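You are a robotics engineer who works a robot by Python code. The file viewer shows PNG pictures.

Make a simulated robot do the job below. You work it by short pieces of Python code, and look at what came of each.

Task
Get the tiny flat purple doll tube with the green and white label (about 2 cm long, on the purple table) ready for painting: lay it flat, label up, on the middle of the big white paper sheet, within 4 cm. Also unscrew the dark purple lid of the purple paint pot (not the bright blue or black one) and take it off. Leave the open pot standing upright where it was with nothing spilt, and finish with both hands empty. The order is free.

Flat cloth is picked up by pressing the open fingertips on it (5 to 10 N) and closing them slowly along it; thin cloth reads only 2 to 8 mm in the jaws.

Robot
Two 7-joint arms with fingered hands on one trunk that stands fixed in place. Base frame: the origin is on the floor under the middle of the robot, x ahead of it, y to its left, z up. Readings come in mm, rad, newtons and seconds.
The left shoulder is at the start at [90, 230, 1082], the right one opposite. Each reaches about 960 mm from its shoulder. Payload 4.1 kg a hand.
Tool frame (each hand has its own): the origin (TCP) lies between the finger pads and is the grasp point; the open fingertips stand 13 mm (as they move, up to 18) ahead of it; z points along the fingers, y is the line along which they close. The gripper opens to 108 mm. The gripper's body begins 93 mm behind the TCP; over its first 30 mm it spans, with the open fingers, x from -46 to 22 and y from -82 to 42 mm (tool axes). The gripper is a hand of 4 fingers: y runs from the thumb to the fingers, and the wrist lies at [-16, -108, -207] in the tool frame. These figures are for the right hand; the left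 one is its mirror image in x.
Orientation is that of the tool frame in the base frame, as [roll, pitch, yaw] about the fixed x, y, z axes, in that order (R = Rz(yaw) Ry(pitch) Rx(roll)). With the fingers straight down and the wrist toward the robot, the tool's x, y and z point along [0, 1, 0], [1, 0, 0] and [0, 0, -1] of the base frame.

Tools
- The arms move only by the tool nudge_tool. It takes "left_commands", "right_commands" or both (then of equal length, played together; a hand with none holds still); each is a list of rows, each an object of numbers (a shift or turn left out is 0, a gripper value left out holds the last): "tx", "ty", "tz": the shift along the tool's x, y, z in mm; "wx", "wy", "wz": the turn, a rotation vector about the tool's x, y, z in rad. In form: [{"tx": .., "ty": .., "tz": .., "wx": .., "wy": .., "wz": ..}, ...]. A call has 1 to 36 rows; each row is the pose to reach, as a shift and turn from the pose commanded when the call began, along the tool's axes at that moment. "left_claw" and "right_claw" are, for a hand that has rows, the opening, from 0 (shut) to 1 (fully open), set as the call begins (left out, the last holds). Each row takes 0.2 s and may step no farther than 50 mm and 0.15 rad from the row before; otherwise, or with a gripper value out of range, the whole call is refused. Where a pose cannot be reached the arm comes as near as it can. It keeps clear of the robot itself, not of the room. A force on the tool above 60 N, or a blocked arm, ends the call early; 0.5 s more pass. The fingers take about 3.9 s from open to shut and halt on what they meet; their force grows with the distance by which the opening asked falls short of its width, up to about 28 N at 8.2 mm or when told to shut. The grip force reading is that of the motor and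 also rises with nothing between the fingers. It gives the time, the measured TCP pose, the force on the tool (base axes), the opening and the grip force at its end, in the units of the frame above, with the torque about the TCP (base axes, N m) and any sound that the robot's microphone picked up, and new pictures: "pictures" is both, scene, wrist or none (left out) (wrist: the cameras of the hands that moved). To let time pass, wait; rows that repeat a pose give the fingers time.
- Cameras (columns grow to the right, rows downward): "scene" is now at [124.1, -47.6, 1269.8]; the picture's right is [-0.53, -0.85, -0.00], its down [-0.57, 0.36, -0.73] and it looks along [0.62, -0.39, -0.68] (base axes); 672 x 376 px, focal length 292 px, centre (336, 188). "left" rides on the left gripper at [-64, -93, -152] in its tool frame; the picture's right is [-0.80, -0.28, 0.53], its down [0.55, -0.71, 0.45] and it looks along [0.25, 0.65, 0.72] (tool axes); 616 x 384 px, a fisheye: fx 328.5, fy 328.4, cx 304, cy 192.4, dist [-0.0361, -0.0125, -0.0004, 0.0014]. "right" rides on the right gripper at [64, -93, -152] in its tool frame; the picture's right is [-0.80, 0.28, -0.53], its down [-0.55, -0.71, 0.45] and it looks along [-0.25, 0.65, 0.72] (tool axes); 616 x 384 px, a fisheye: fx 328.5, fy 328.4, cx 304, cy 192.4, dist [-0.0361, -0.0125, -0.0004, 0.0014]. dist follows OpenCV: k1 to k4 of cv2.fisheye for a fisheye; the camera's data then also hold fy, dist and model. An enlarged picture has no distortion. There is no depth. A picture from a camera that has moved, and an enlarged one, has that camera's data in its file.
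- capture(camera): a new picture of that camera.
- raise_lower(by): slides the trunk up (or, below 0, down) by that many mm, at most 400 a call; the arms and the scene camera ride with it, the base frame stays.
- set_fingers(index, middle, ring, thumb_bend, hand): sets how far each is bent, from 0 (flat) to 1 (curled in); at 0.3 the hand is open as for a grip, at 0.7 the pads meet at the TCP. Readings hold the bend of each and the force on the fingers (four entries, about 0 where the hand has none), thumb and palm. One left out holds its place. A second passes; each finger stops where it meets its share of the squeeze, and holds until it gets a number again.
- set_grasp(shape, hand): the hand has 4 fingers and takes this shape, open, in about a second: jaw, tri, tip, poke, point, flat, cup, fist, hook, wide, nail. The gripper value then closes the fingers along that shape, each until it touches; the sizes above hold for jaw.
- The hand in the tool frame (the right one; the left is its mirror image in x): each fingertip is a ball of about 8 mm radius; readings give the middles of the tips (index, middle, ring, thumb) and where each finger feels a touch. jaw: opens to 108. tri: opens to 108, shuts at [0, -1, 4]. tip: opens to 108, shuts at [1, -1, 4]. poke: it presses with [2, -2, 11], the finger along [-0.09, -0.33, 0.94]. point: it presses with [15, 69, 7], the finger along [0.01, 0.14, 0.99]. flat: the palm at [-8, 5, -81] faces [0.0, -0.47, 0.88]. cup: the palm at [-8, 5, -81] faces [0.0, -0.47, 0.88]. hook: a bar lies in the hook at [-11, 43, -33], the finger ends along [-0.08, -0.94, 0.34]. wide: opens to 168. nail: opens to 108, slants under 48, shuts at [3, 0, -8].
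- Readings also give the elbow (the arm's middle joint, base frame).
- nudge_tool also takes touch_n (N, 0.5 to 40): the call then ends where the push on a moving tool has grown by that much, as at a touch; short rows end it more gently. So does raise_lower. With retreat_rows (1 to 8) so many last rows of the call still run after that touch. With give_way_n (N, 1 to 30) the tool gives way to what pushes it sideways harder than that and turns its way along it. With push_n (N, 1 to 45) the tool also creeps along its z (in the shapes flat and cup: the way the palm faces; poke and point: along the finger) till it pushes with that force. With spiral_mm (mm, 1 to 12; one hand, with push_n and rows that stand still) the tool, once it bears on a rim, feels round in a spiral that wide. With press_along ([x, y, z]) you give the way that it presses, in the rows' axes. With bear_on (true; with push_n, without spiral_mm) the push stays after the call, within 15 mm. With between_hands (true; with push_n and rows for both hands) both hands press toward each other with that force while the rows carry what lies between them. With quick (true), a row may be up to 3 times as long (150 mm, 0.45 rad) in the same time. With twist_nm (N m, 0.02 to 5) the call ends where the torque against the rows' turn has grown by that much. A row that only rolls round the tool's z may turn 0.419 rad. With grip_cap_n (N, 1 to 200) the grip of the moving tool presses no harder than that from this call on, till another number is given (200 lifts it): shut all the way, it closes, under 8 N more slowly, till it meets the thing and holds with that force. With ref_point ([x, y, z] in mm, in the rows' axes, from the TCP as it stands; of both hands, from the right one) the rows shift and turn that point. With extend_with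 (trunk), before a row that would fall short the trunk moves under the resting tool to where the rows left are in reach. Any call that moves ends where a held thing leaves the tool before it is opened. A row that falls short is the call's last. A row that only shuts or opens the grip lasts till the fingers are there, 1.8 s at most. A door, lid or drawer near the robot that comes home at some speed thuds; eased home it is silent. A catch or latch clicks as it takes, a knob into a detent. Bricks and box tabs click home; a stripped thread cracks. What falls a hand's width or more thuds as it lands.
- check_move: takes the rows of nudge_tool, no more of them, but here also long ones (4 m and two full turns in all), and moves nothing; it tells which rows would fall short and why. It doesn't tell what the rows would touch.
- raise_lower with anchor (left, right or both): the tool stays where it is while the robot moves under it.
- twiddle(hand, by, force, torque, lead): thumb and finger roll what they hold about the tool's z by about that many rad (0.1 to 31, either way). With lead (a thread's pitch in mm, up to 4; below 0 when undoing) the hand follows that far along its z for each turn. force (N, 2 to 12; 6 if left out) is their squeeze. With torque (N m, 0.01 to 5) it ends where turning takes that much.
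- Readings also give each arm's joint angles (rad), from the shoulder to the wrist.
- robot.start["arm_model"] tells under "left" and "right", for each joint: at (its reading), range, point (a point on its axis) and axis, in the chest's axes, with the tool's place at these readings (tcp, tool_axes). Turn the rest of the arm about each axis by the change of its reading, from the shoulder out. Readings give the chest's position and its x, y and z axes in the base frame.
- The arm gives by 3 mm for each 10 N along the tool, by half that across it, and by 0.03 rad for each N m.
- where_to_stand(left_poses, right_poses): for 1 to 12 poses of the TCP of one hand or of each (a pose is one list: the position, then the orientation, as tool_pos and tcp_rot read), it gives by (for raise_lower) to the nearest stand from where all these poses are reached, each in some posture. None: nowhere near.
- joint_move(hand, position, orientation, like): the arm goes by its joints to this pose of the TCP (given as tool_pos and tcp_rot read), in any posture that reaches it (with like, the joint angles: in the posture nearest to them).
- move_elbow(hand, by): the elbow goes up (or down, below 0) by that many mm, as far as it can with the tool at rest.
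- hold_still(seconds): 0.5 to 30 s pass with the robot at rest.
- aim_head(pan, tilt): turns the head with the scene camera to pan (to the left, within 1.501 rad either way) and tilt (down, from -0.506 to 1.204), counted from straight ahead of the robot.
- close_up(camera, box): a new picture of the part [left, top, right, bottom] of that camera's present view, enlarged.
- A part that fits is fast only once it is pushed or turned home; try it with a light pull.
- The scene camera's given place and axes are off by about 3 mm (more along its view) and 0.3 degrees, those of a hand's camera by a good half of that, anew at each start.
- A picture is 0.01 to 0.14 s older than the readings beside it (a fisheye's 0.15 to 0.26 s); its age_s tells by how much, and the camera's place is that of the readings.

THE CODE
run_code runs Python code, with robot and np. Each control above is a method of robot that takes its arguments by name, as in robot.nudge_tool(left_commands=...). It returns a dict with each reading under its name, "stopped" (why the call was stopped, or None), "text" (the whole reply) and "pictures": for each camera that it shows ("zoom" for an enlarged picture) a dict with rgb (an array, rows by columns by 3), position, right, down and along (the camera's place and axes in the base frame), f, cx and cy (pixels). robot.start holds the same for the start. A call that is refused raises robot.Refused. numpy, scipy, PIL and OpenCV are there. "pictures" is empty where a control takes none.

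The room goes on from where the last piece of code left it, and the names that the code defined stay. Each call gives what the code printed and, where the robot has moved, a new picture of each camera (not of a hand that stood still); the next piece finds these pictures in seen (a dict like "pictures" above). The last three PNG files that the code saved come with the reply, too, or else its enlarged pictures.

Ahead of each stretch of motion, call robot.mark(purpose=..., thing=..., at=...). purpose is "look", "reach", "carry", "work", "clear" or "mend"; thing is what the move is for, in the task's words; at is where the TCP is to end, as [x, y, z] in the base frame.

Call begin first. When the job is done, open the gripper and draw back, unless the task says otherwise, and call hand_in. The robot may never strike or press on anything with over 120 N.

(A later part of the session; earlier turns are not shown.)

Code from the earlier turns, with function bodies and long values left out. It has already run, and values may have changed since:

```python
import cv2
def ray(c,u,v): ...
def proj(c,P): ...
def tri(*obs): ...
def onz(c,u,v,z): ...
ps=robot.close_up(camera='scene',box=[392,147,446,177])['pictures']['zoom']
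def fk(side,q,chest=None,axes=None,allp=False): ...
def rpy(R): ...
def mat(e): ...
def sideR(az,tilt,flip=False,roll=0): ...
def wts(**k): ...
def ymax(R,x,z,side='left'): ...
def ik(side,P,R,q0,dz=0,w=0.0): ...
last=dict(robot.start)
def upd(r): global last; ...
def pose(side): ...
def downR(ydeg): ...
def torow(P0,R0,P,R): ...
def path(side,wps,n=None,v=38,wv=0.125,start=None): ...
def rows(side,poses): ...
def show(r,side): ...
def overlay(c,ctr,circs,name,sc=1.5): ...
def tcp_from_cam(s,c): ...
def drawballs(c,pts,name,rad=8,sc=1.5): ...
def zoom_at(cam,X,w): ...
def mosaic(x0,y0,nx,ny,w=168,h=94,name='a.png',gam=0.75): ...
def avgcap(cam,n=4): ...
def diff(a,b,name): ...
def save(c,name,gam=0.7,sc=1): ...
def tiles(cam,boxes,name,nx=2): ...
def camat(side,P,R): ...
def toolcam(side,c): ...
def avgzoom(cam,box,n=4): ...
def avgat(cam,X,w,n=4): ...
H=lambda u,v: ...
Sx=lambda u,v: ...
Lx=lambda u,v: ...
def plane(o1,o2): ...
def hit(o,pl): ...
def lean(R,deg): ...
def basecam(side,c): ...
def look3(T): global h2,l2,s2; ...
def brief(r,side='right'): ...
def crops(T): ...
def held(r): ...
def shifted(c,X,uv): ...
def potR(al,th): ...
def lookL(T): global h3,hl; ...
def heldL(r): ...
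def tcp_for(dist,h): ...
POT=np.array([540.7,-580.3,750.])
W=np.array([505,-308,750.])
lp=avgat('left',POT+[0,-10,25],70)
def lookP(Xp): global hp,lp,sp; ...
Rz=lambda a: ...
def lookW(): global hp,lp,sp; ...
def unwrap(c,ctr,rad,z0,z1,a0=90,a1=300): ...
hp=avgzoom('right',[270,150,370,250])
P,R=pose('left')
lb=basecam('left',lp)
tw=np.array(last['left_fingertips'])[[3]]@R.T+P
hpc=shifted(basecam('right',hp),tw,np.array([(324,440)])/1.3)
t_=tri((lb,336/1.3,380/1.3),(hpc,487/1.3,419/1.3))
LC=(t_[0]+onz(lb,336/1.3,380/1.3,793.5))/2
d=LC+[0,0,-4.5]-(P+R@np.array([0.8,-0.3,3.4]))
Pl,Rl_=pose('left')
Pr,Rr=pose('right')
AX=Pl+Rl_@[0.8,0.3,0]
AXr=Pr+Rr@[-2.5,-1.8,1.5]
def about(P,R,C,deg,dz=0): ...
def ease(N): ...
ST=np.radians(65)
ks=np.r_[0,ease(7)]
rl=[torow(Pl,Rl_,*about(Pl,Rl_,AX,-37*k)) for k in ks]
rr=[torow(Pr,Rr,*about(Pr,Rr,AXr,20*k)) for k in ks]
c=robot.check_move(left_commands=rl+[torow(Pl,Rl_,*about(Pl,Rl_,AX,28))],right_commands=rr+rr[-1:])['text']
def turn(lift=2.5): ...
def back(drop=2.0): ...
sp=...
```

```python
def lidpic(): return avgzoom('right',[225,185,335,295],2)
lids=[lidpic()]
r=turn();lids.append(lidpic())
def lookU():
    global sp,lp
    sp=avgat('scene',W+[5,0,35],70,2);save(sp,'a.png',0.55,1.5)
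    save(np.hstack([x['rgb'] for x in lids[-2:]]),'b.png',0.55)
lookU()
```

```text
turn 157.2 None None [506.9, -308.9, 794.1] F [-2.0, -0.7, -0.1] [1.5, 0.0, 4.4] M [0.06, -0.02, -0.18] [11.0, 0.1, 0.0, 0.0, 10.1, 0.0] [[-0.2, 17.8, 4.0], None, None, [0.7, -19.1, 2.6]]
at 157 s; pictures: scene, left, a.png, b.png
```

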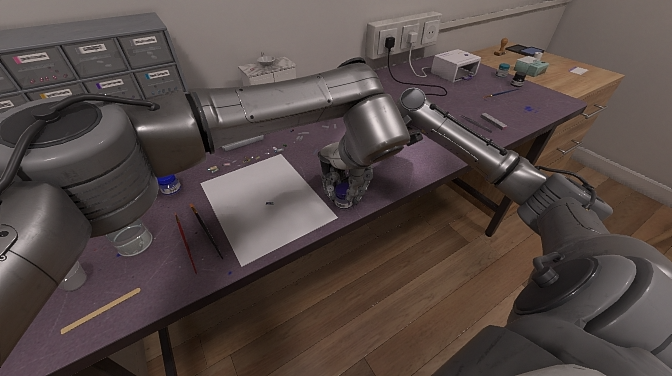

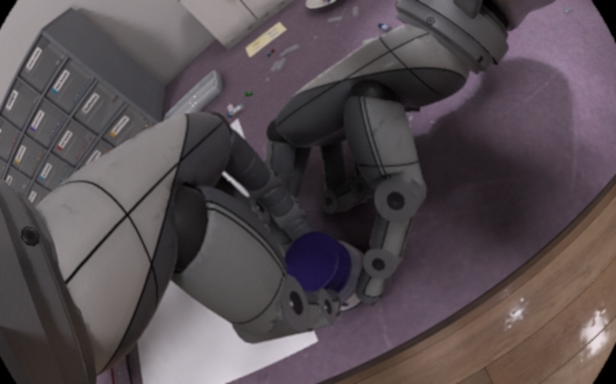

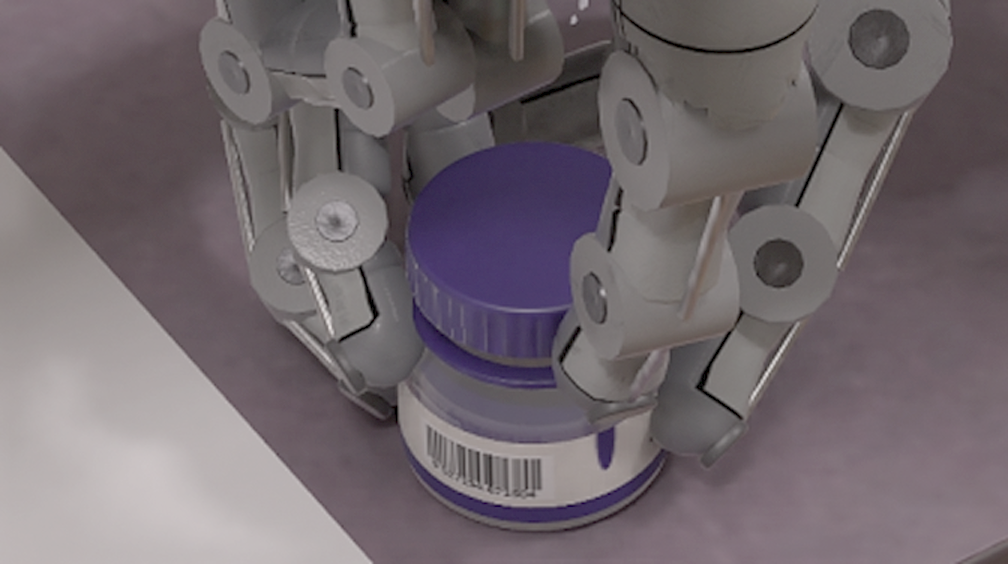

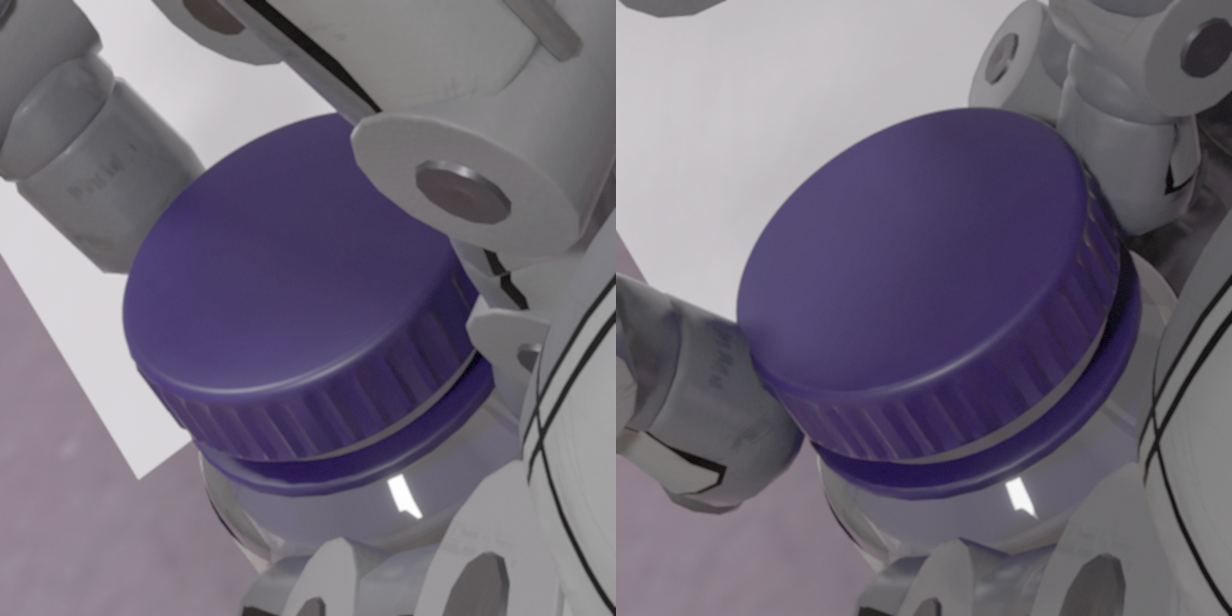

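```python
def turn(lift=2.5):
    rw=[{'tz':0}]+[{'wz':-ST*k,'tz':-lift*k} for k in np.r_[ease(9),1]]
    r=upd(robot.nudge_tool(left_commands=rw,ref_point=[0.8,0.3,0],left_claw=24/108,grip_cap_n=20,twist_nm=0.8))
    print('turn',r['t'],r['stopped'],r.get('heard'),r['left_tool_pos'],'F',r['left_contact_force'],r['right_contact_force'],'M',r['left_torque'],r['left_finger forces'],r.get('left_touch'))
    return r
for i in range(2):
    r=back()
    if r['stopped']: break
    r=turn();lids.append(lidpic())
    if r['stopped'] or abs(r['left_torque'][2])<0.035: break
brief(r,'right')
lookU()
```

```text
back 160.7 None None [507.5, -307.6, 793.8] F [0.2, -0.1, -0.2] [2.2, -0.1, 4.1] [0.0, 0.0, 0.1, 0.2, 0.0, 0.1]
turn 164.2 None None [506.4, -308.0, 794.0] F [-2.7, 1.3, -2.4] [2.0, -1.3, 5.0] M [0.09, 0.09, -0.21] [18.7, 0.0, 0.1, 0.0, 19.0, 0.0] [[-1.1, 19.0, 4.1], None, None, [0.2, -17.9, 3.3]]
back 167.8 None None [506.5, -307.5, 793.6] F [0.6, 0.5, -0.1] [1.5, 0.2, 5.1] [0.0, 0.1, 0.1, 0.0, 0.0, 0.0]
turn 171.3 None None [506.4, -308.0, 794.3] F [-2.7, -0.9, -0.8] [1.5, 0.4, 3.7] M [0.01, 0.04, -0.12] [19.0, 0.0, 0.0, 0.1, 19.5, 0.0] [[-1.3, 18.2, 3.7], None, None, [0.6, -17.7, 2.6]]
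t 171.3 None  {'tool_pos': [505.8, -309.2, 771.1], 'width': 27.5, 'gripper_force': 28.5, 'finger forces': [15.0, 15.9, 0.0, 0.0, 27.0, 0.0], 'touch': [[6.3, 16.4, 5.0], [-9.5, 19.4, 4.3], None, [-1.9, -21.9, 2.8]]} [[9.8, 21.1, 4.1], [-1.8, -27.0, 3.2]]
at 171 s; pictures: scene, a.png, b.png
```

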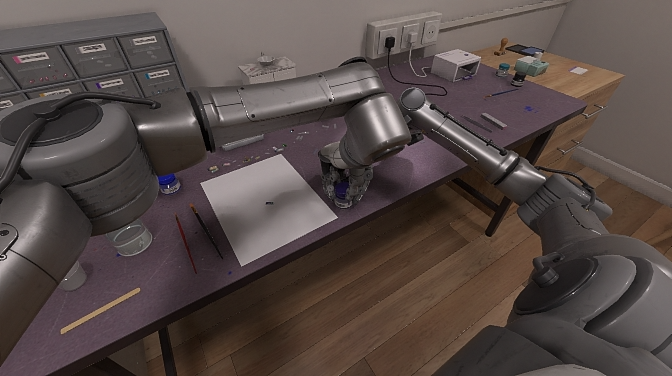

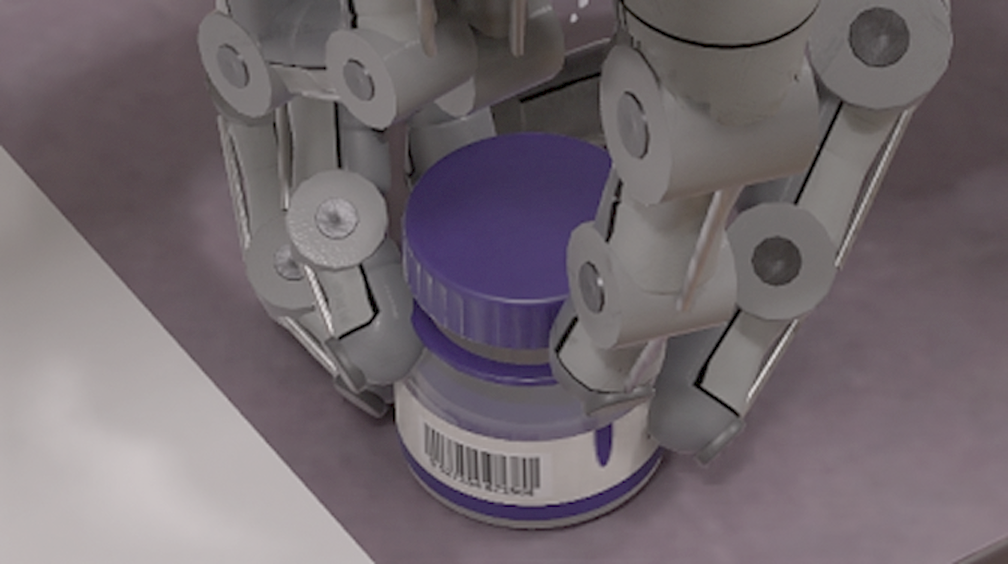

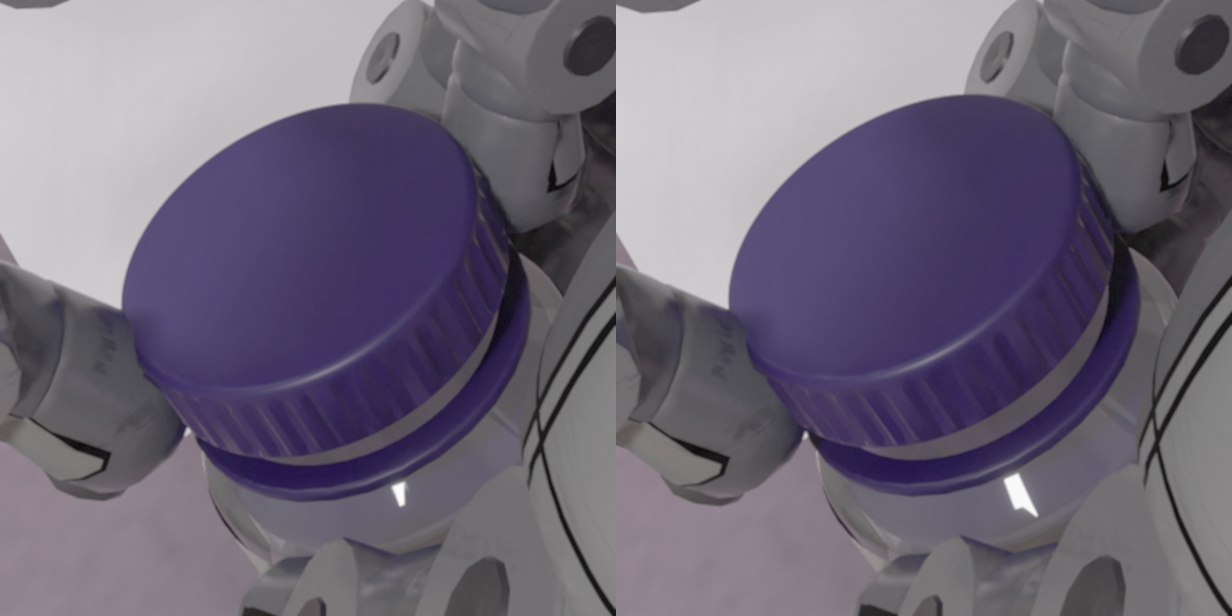

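```python
r=back(1.6)
r=turn();lids.append(lidpic())
def pull():
    z0=last['left_tool_pos'][2]
    r=upd(robot.nudge_tool(left_commands=[{'tz':-z} for z in (1,2,3,4,5,6.5,8.5,11,14)],touch_n=3))
    print('pull',r['t'],r['stopped'],r.get('heard'),r['left_tool_pos'],r['left_tool_pos'][2]-z0,'F',r['left_contact_force'],r['right_contact_force'],'M',r['left_torque'],r['left_finger forces'])
    return r
if r['stopped'] is None and abs(r['left_torque'][2])<0.08:
    r=pull();lids.append(lidpic())
lookU()
```

```text
back 174.8 None None [507.1, -308.9, 793.1] F [0.3, -0.4, -0.2] [0.9, -1.2, 4.2] [0.0, 0.1, 0.0, 0.1, 0.0, 0.1]
turn 178.4 None None [507.0, -309.5, 796.4] F [-1.6, -2.3, 0.2] [1.0, 1.6, 4.2] M [-0.02, -0.04, -0.09] [19.7, 0.1, 0.1, 0.0, 19.4, 0.0] [[-0.8, 18.4, 4.0], None, None, [2.3, -19.1, 2.7]]
at 178 s; pictures: scene, a.png, b.png
```

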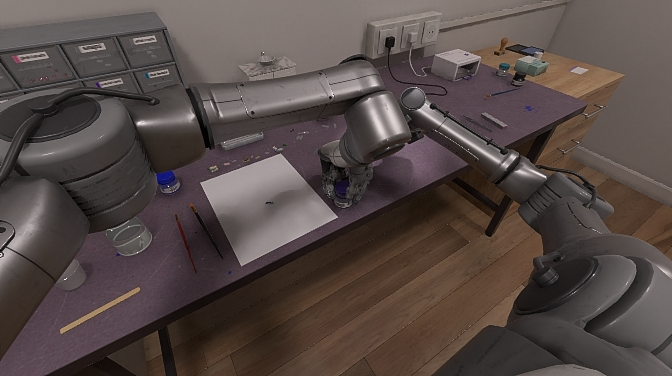

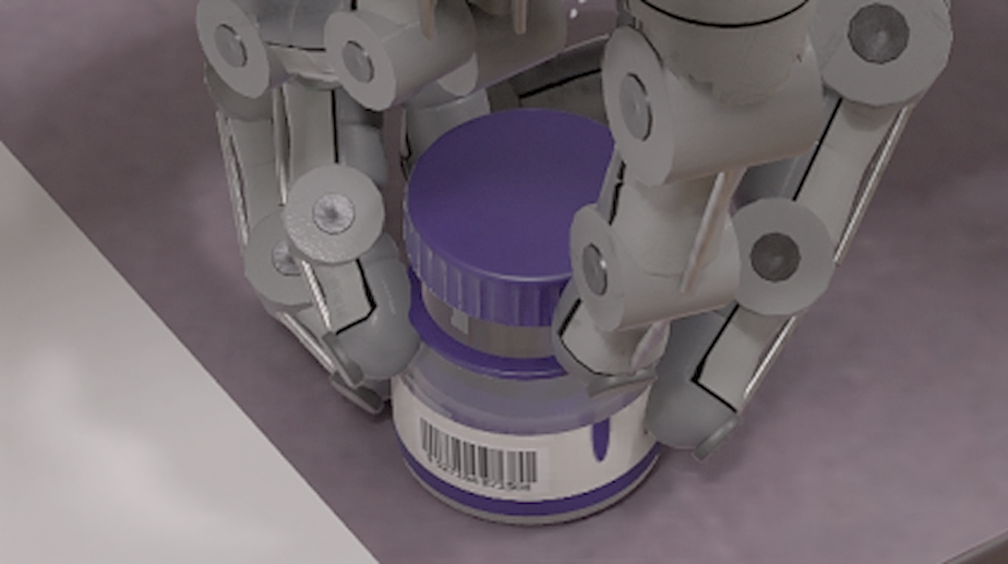

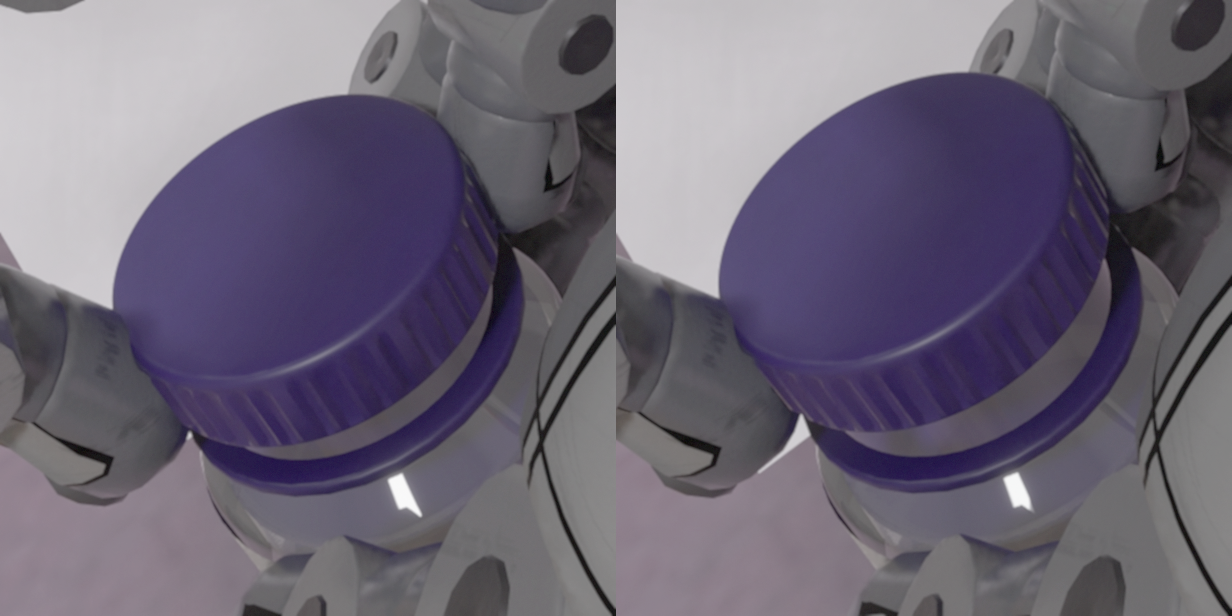

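```python
r=pull();lids.append(lidpic());brief(r,'right')
lookU()
```

```text
pull 180.8 None None [506.2, -309.1, 810.6] 14.200000000000045 F [0.6, 0.1, -0.2] [-0.6, -0.4, 4.4] M [0.02, -0.01, 0.01] [18.9, 0.1, 0.0, 0.0, 19.1, 0.0]
t 180.8 None  {'tool_pos': [505.5, -309.0, 771.1], 'width': 27.4, 'gripper_force': 27.6, 'finger forces': [14.9, 16.3, 0.1, 0.0, 26.5, 0.1], 'touch': [[7.5, 17.8, 5.0], [-9.1, 18.9, 3.4], None, [-1.9, -20.9, 3.6]]} [[9.7, 19.8, 4.8], [-2.5, -26.0, 2.9]]
at 181 s; pictures: scene, left, a.png, b.png
```

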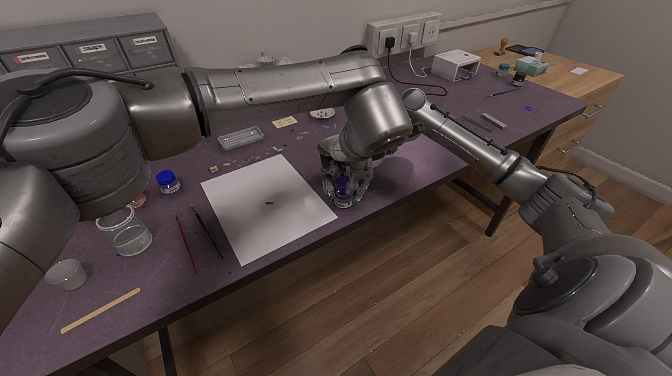

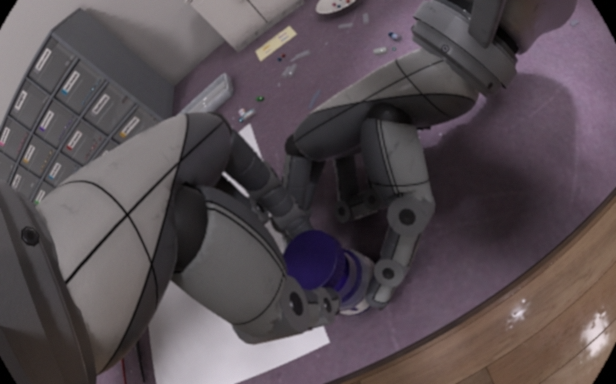

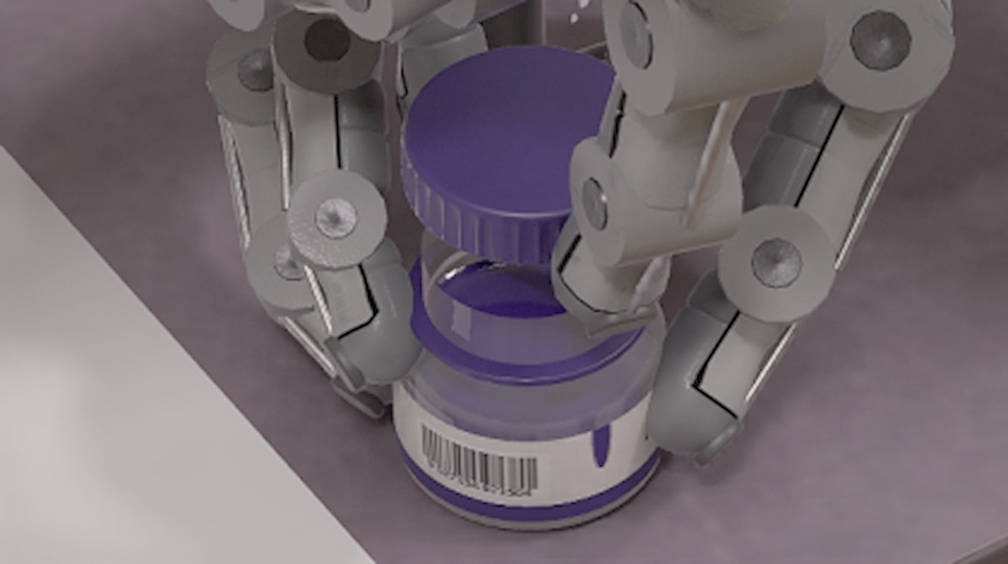

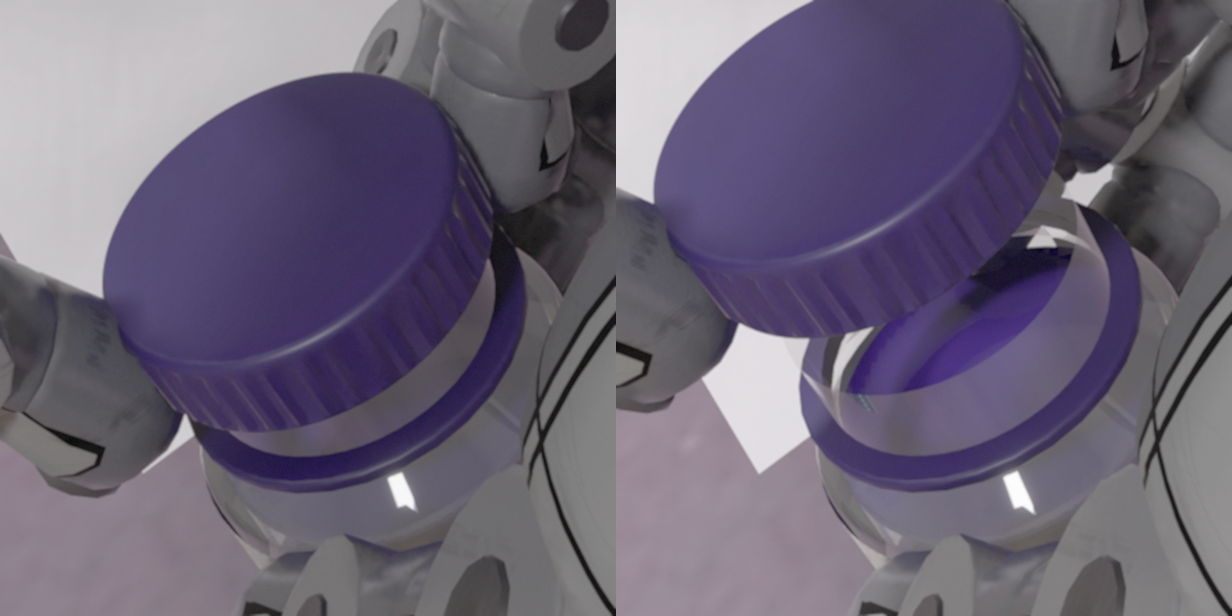

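```python
Pl,Rl_=pose('left');Pr,Rr=pose('right')
Re=Rz(-60)@Rr
Ge=np.array([540,-580.3,0])-Re@[-2.2,-1.6,2.0];Ge[2]=769.8
robot.mark(purpose='carry',thing='open purple paint pot',at=Ge.tolist())
pr_=path('right',[(Pr+[2,-8,13],Rz(-1)@Rr),((Pr+Ge)/2+[0,0,18],Rz(-30)@Rr),(Ge+[0,8,14],Re),(Ge+[0,0,5],Re)],v=17,wv=0.07)
pr_=[(Pr,Rr)]*2+pr_
Rl2=Rz(-30)@Rl_
pl_=path('left',[(Pl+[0,2,34],Rl_),(Pl+[0,0,45],Rl2)],n=10);pl_+=pl_[-1:]*(len(pr_)-len(pl_))
rr,rl=rows('right',pr_),rows('left',pl_);print(len(rr))
c=robot.check_move(right_commands=rr+rows('right',[(Ge-[0,0,6],Re)]),left_commands=rl+rows('left',[([507,-312,750],Rl2)]))['text'];print(c)
if 'every row' in c:
    r=upd(robot.nudge_tool(right_commands=rr,left_commands=rl));brief(r);brief(r,'left')
    if r['stopped'] is None:
        P,R=pose('right')
        r=upd(robot.nudge_tool(right_commands=rows('right',[(P-[0,0,h],R) for h in (1.5,3,4,5,6,7,8,9)]),touch_n=2.5));brief(r);print(r['right_contact_force'])
lookP(POT)
```

```text
23
every row is in reach
left fingertips at the last pose, as now bent (base frame): [[527.0, -323.0, 746.0], [510.0, -302.0, 813.0], [518.0, -286.0, 821.0], [488.0, -299.0, 747.0]]
right fingertips at the last pose, as now bent (base frame): [[565.0, -578.0, 767.0], [566.0, -590.0, 752.0], [517.0, -649.0, 779.0], [519.0, -571.0, 758.0]]
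t 185.8 None  {'tool_pos': [544.7, -581.3, 773.0], 'width': 30.2, 'gripper_force': 19.8, 'finger forces': [10.1, 12.1, 0.1, 0.0, 18.7, 0.0], 'touch': [[6.0, 17.5, 5.4], [-8.3, 18.7, 4.3], None, [-2.6, -21.1, 2.2]]} [[10.1, 21.1, 5.0], [-1.9, -27.5, 3.2]]
t 185.8 None  {'tool_pos': [506.3, -308.9, 854.7], 'width': 30.3, 'gripper_force': 19.5, 'finger forces': [19.0, 0.0, 0.0, 0.0, 18.9, 0.0], 'touch': [[0.0, 17.7, 4.1], None, None, [1.8, -18.9, 3.9]]} [[0.1, 21.9, 4.4], [1.1, -24.1, 3.1]]
t 187.1 stopped in row 4 (right hand): the force on the tool changed by as much as was asked; the commanded pose now lies on the row's line, as far along as the tool got  {'tool_pos': [544.5, -580.3, 771.9], 'width': 30.1, 'gripper_force': 23.9, 'finger forces': [10.8, 13.8, 0.0, 0.0, 22.5, 0.0], 'touch': [[7.2, 16.2, 4.9], [-7.9, 18.9, 4.2], None, [-1.5, -20.8, 2.4]]} [[10.2, 20.0, 3.8], [-1.9, -27.5, 3.2]]
[0.1, -0.3, -0.8]
at 187 s; pictures: scene, right, left, a.png, b.png, c.png
```

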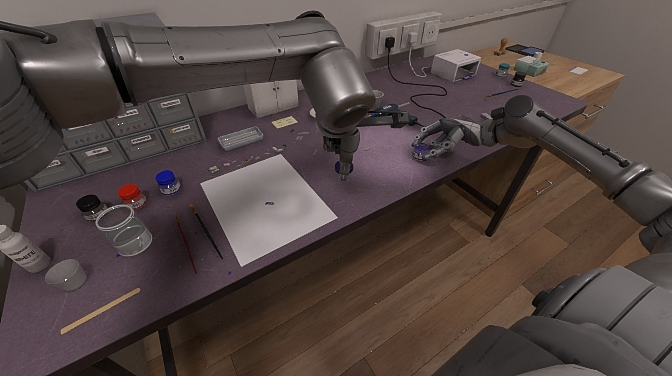

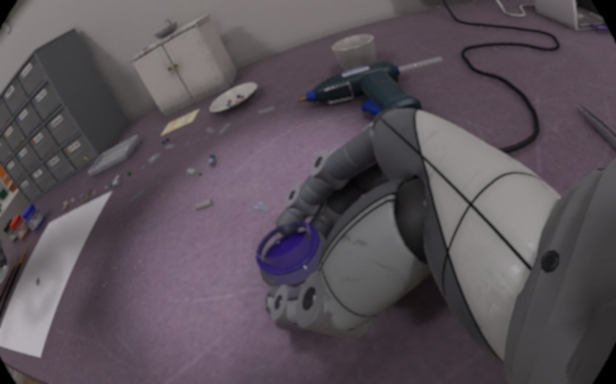

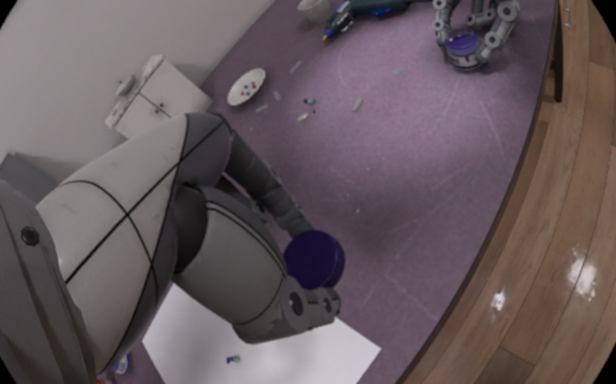

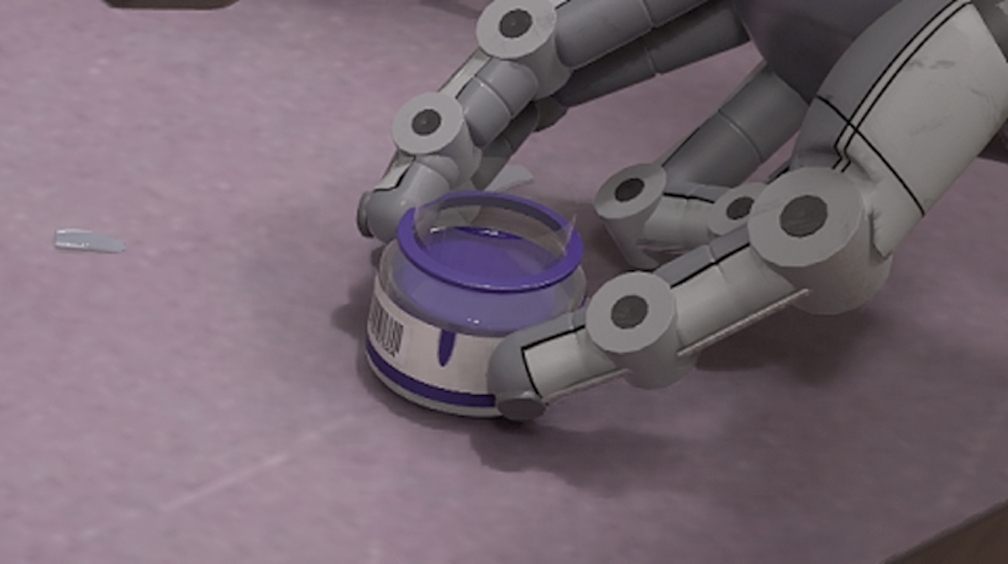

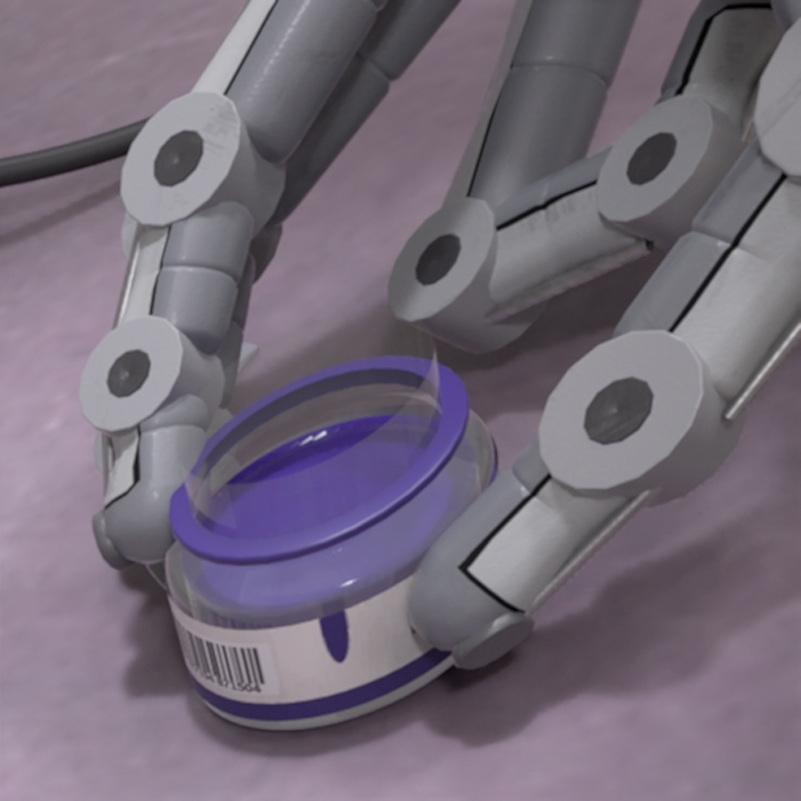

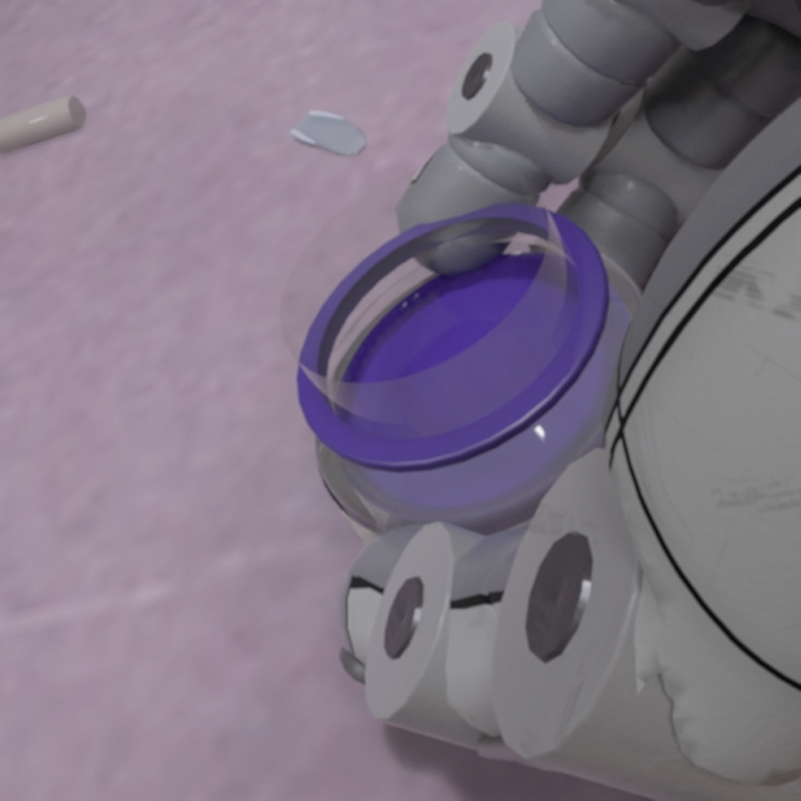

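```python
P,R=pose('right')
r=upd(robot.nudge_tool(right_commands=rows('right',[(P-[0,0,h],R) for h in (0.5,1,1.5,2,2.5,3,3.5,4)]),touch_n=3));brief(r);print(r['right_contact_force'])
P,R=pose('right');Pl,Rl_=pose('left')
if r['stopped'] or r['right_contact_force'][2]>1:
    robot.mark(purpose='clear',thing='open purple paint pot',at=[500,-650,870])
    r=upd(robot.nudge_tool(right_commands=[{'tz':0}]*2,right_claw=66/108));brief(r)
    if max(r['right_finger forces'])<2:
        pr_=path('right',[(P+[-3,-10,25],R),(P+[-12,-35,65],R),([500,-650,870],R)],n=10)
        pl_=path('left',[([508,-311,762],Rl_)],n=10)
        robot.mark(purpose='carry',thing='dark purple lid',at=[508,-311,760])
        pl_=path('left',[([508,-311,768],Rl_)],n=10)
        r=upd(robot.nudge_tool(right_commands=rows('right',pr_),left_commands=rows('left',pl_)));brief(r);brief(r,'left')
        Pl,Rl_=pose('left')
        r=upd(robot.nudge_tool(left_commands=rows('left',[(Pl-[0,0,h],Rl_) for h in np.r_[2,np.arange(4,14,1.)]]),touch_n=2.5));brief(r,'left')
sp=avgat('scene',POT+[0,0,20],60,2);save(sp,'a.png',0.8,1.5)
sp2=avgat('scene',W+[0,0,10],60,2);save(sp2,'b.png',0.8,1.5)
h3=avgat('right',W+[0,0,10],50,2);save(h3,'c.png',0.8,1.3)
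```

```text
t 188.4 stopped in row 4 (right hand): the force on the tool changed by as much as was asked; the commanded pose now lies on the row's line, as far along as the tool got  {'tool_pos': [543.7, -581.7, 770.7], 'width': 30.0, 'gripper_force': 22.1, 'finger forces': [10.2, 13.4, 0.0, 0.0, 21.3, 0.0], 'touch': [[6.4, 17.7, 5.0], [-8.9, 19.7, 3.6], None, [-1.6, -21.0, 2.9]]} [[10.1, 21.2, 5.6], [-1.7, -26.5, 2.9]]
[0.6, 0.4, 0.7]
t 190.5 None  {'tool_pos': [543.7, -581.8, 770.7], 'mean force': [0.06, 0.19, 0.22], 'width': 65.4, 'gripper_force': 0.1, 'finger forces': [0.0, 0.0, 0.0, 0.0, 0.0, 0.1]} [[9.1, 39.9, 4.2], [-4.5, -41.1, 2.3]]
t 193.0 None  {'tool_pos': [500.0, -647.7, 871.0], 'width': 65.4, 'gripper_force': 0.0, 'finger forces': [0.0, 0.0, 0.0, 0.0, 0.1, 0.1]} [[9.1, 39.9, 4.2], [-4.5, -41.1, 2.3]]
t 193.0 None  {'tool_pos': [508.1, -310.4, 768.2], 'width': 30.3, 'gripper_force': 20.0, 'finger forces': [18.9, 0.1, 0.0, 0.0, 18.9, 0.1], 'touch': [[0.2, 17.9, 4.7], None, None, [1.4, -19.0, 3.8]]} [[0.1, 21.9, 4.4], [1.1, -24.1, 3.1]]
t 194.7 stopped in row 6 (left hand): the force on the tool changed by as much as was asked; the commanded pose now lies on the row's line, as far along as the tool got  {'tool_pos': [509.3, -310.4, 763.3], 'width': 30.3, 'gripper_force': 19.6, 'finger forces': [20.3, 0.1, 0.0, 0.0, 19.7, 0.0], 'touch': [[-0.4, 17.8, 3.7], None, None, [1.9, -19.0, 2.6]]} [[0.1, 21.9, 4.4], [1.3, -23.7, 3.3]]
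at 195 s; pictures: scene, right, left, a.png, b.png, c.png
```

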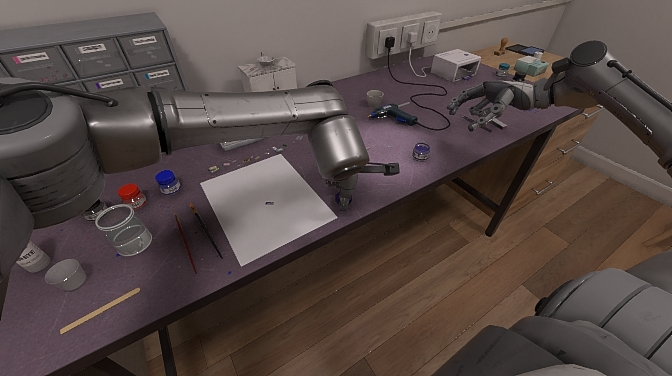

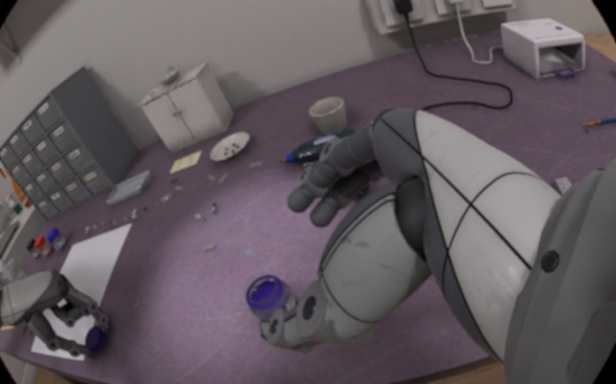

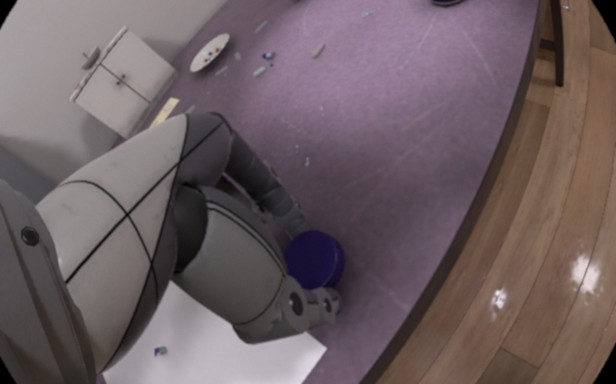

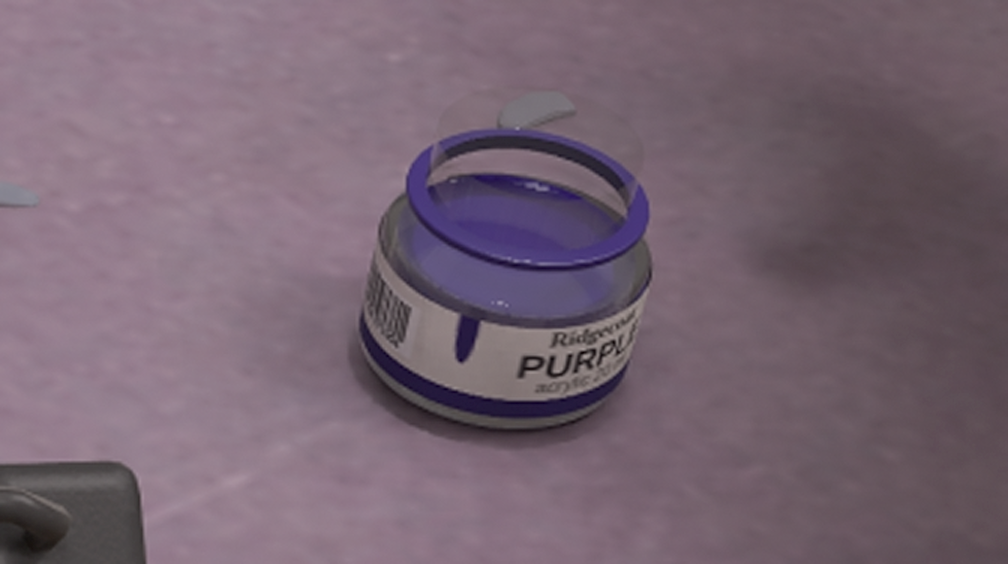

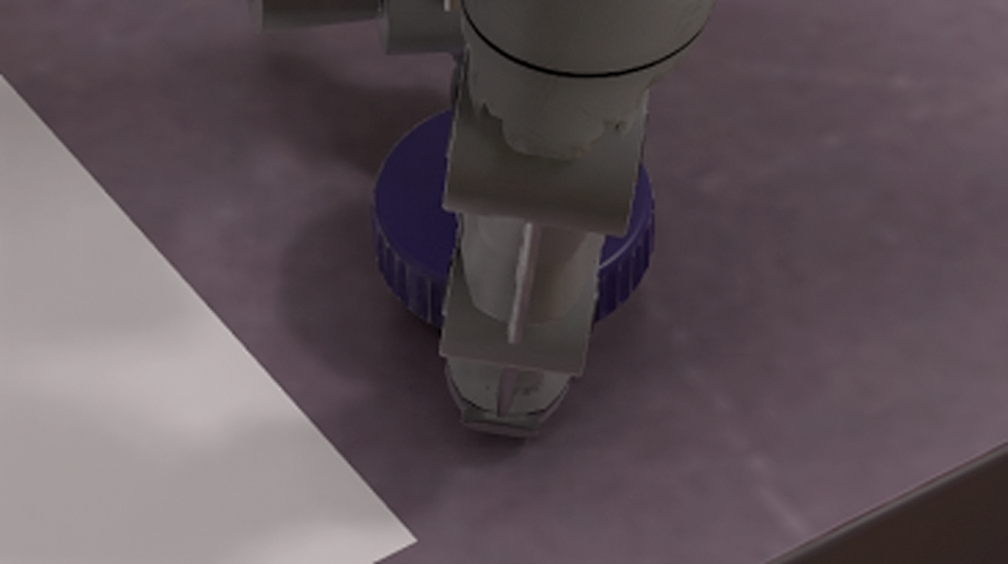

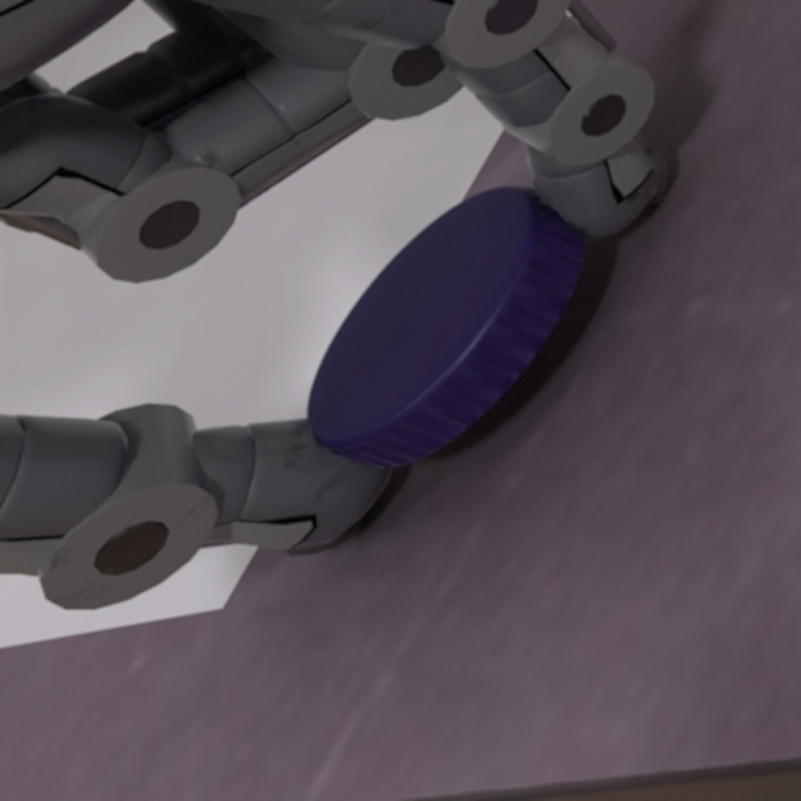

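```python
robot.mark(purpose='clear',thing='dark purple lid',at=[480,-40,960])
Pl,Rl_=pose('left')
r=upd(robot.nudge_tool(left_commands=[{'tz':0}]*2,left_claw=48/108));brief(r,'left')
if max(r['left_finger forces'])<2.5:
    pp=path('left',[(Pl+[0,3,45],Rl_),([480,-40,960],Rl_)],v=36)
    rw=rows('left',pp);c=robot.check_move(left_commands=rw)['text'];print(c)
    if 'every row' in c:
        r=upd(robot.nudge_tool(left_commands=rw));brief(r,'left');brief(r,'right')
m1=mosaic(190,110,2,2,w=130,h=73,name='a.png',gam=0.85)
sh3=avgzoom('scene',[170,145,390,270],2)
g=cv2.cvtColor(sh3['rgb'],cv2.COLOR_RGB2HSV);mask=((g[...,1]<28)&(g[...,2]>110)).astype(np.uint8)
cnt=max(cv2.findContours(cv2.morphologyEx(mask,cv2.MORPH_OPEN,np.ones((5,5),np.uint8)),cv2.RETR_EXTERNAL,cv2.CHAIN_APPROX_SIMPLE)[0],key=cv2.contourArea)
q=cv2.approxPolyDP(cnt,15,True)[:,0];Cn=np.array([onz(sh3,u,v,752) for u,v in q]);print(Cn,Cn.mean(0))
s3=avgat('scene',[596,-167.6,754],42);save(s3,'b.png',0.9,1.5)
hsv=cv2.cvtColor(s3['rgb'],cv2.COLOR_RGB2HSV);vv,uu=np.nonzero(hsv[...,1]>70);tb=onz(s3,uu.mean(),vv.mean(),755);print('tube',tb,np.linalg.norm((tb-Cn.mean(0))[:2]))
print('pot drip now/before',onz(sp,463/1.5,362/1.5,765),onz(ps,305,286,765))
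```

```text
t 196.6 None  {'tool_pos': [509.2, -310.5, 763.2], 'mean force': [0.06, 0.04, 0.53], 'width': 52.5, 'gripper_force': 0.2, 'finger forces': [0.5, 0.0, 0.0, 0.0, 0.0, 0.0], 'touch': [[-3.9, 36.6, 13.1], None, None, None]} [[-0.3, 33.2, 3.4], [3.5, -32.9, 2.9]]
every row is in reach
left fingertips at the last pose, as now bent (base frame): [[509.0, -57.0, 956.0], [481.0, -29.0, 1011.0], [486.0, -13.0, 1020.0], [453.0, -21.0, 957.0]]
t 199.7 None  {'tool_pos': [478.5, -39.4, 958.8], 'width': 49.2, 'gripper_force': 0.0, 'finger forces': [0.0, 0.0, 0.0, 0.1, 0.0, 0.0]} [[-0.4, 31.0, 4.3], [2.9, -32.1, 2.5]]
t 199.7 None  {'tool_pos': [500.1, -647.3, 870.8], 'width': 65.4, 'gripper_force': 0.0, 'finger forces': [0.0, 0.0, 0.0, 0.0, 0.1, 0.0]} [[9.1, 39.9, 4.2], [-4.5, -41.1, 2.3]]
[[ 758.71 -268.63  752.  ]
 [ 754.67  -52.84  752.  ]
 [ 475.39  -59.16  752.  ]
 [ 479.68 -273.81  752.  ]] [ 617.11 -163.61  752.  ]
tube [ 597.22 -166.85  755.  ] 20.150133569401486
pot drip now/before [ 535.68 -564.42  765.  ] [ 531.7  -563.43  765.  ]
at 200 s; pictures: scene, left, a.png, b.png
```

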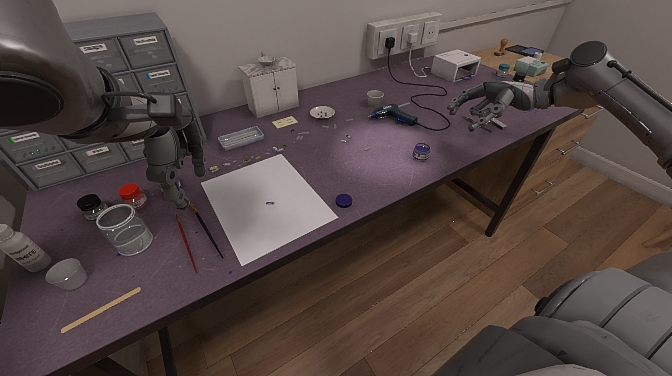

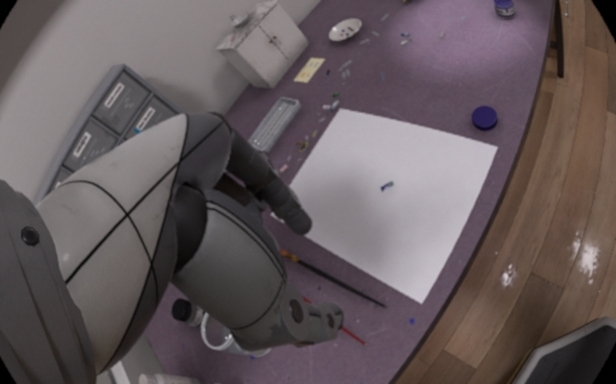

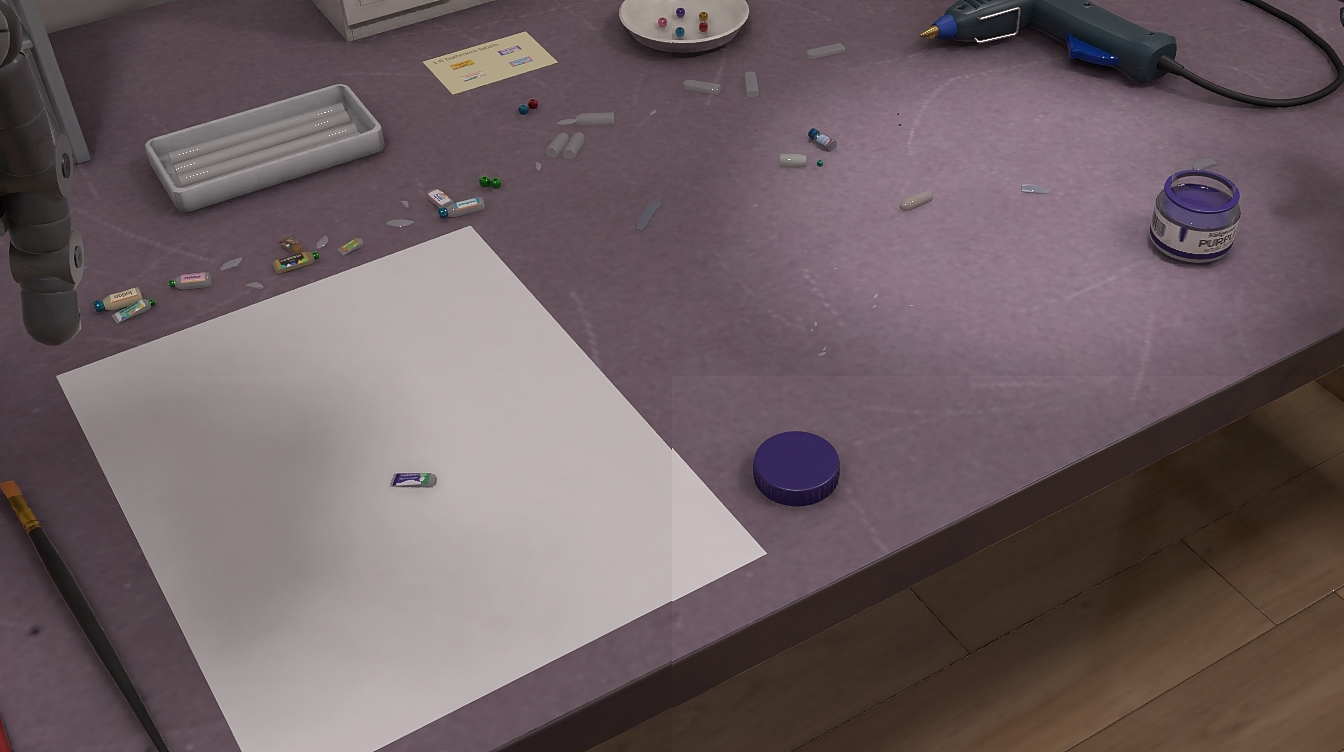

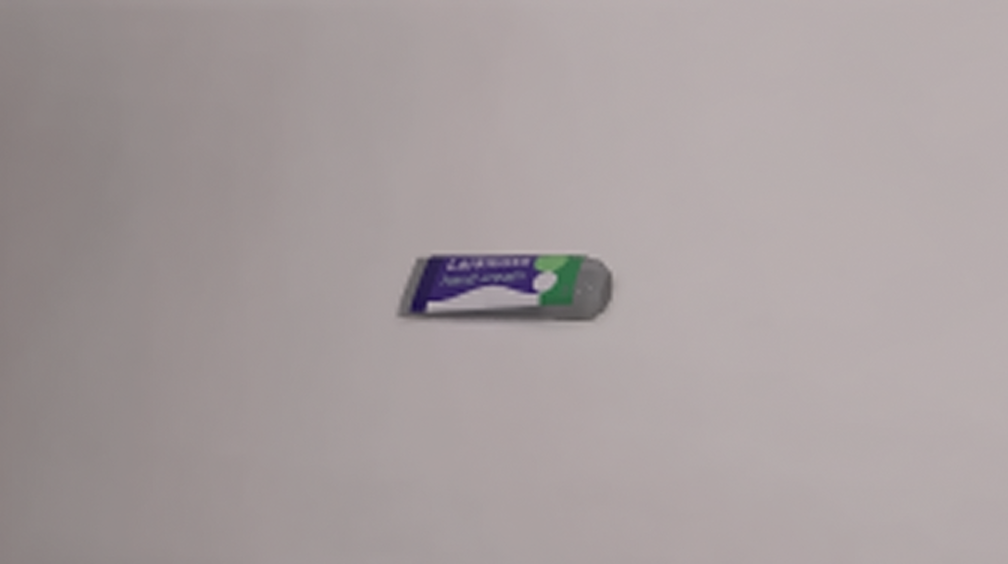

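Request:
hand_in()

```text
Handed in.
```

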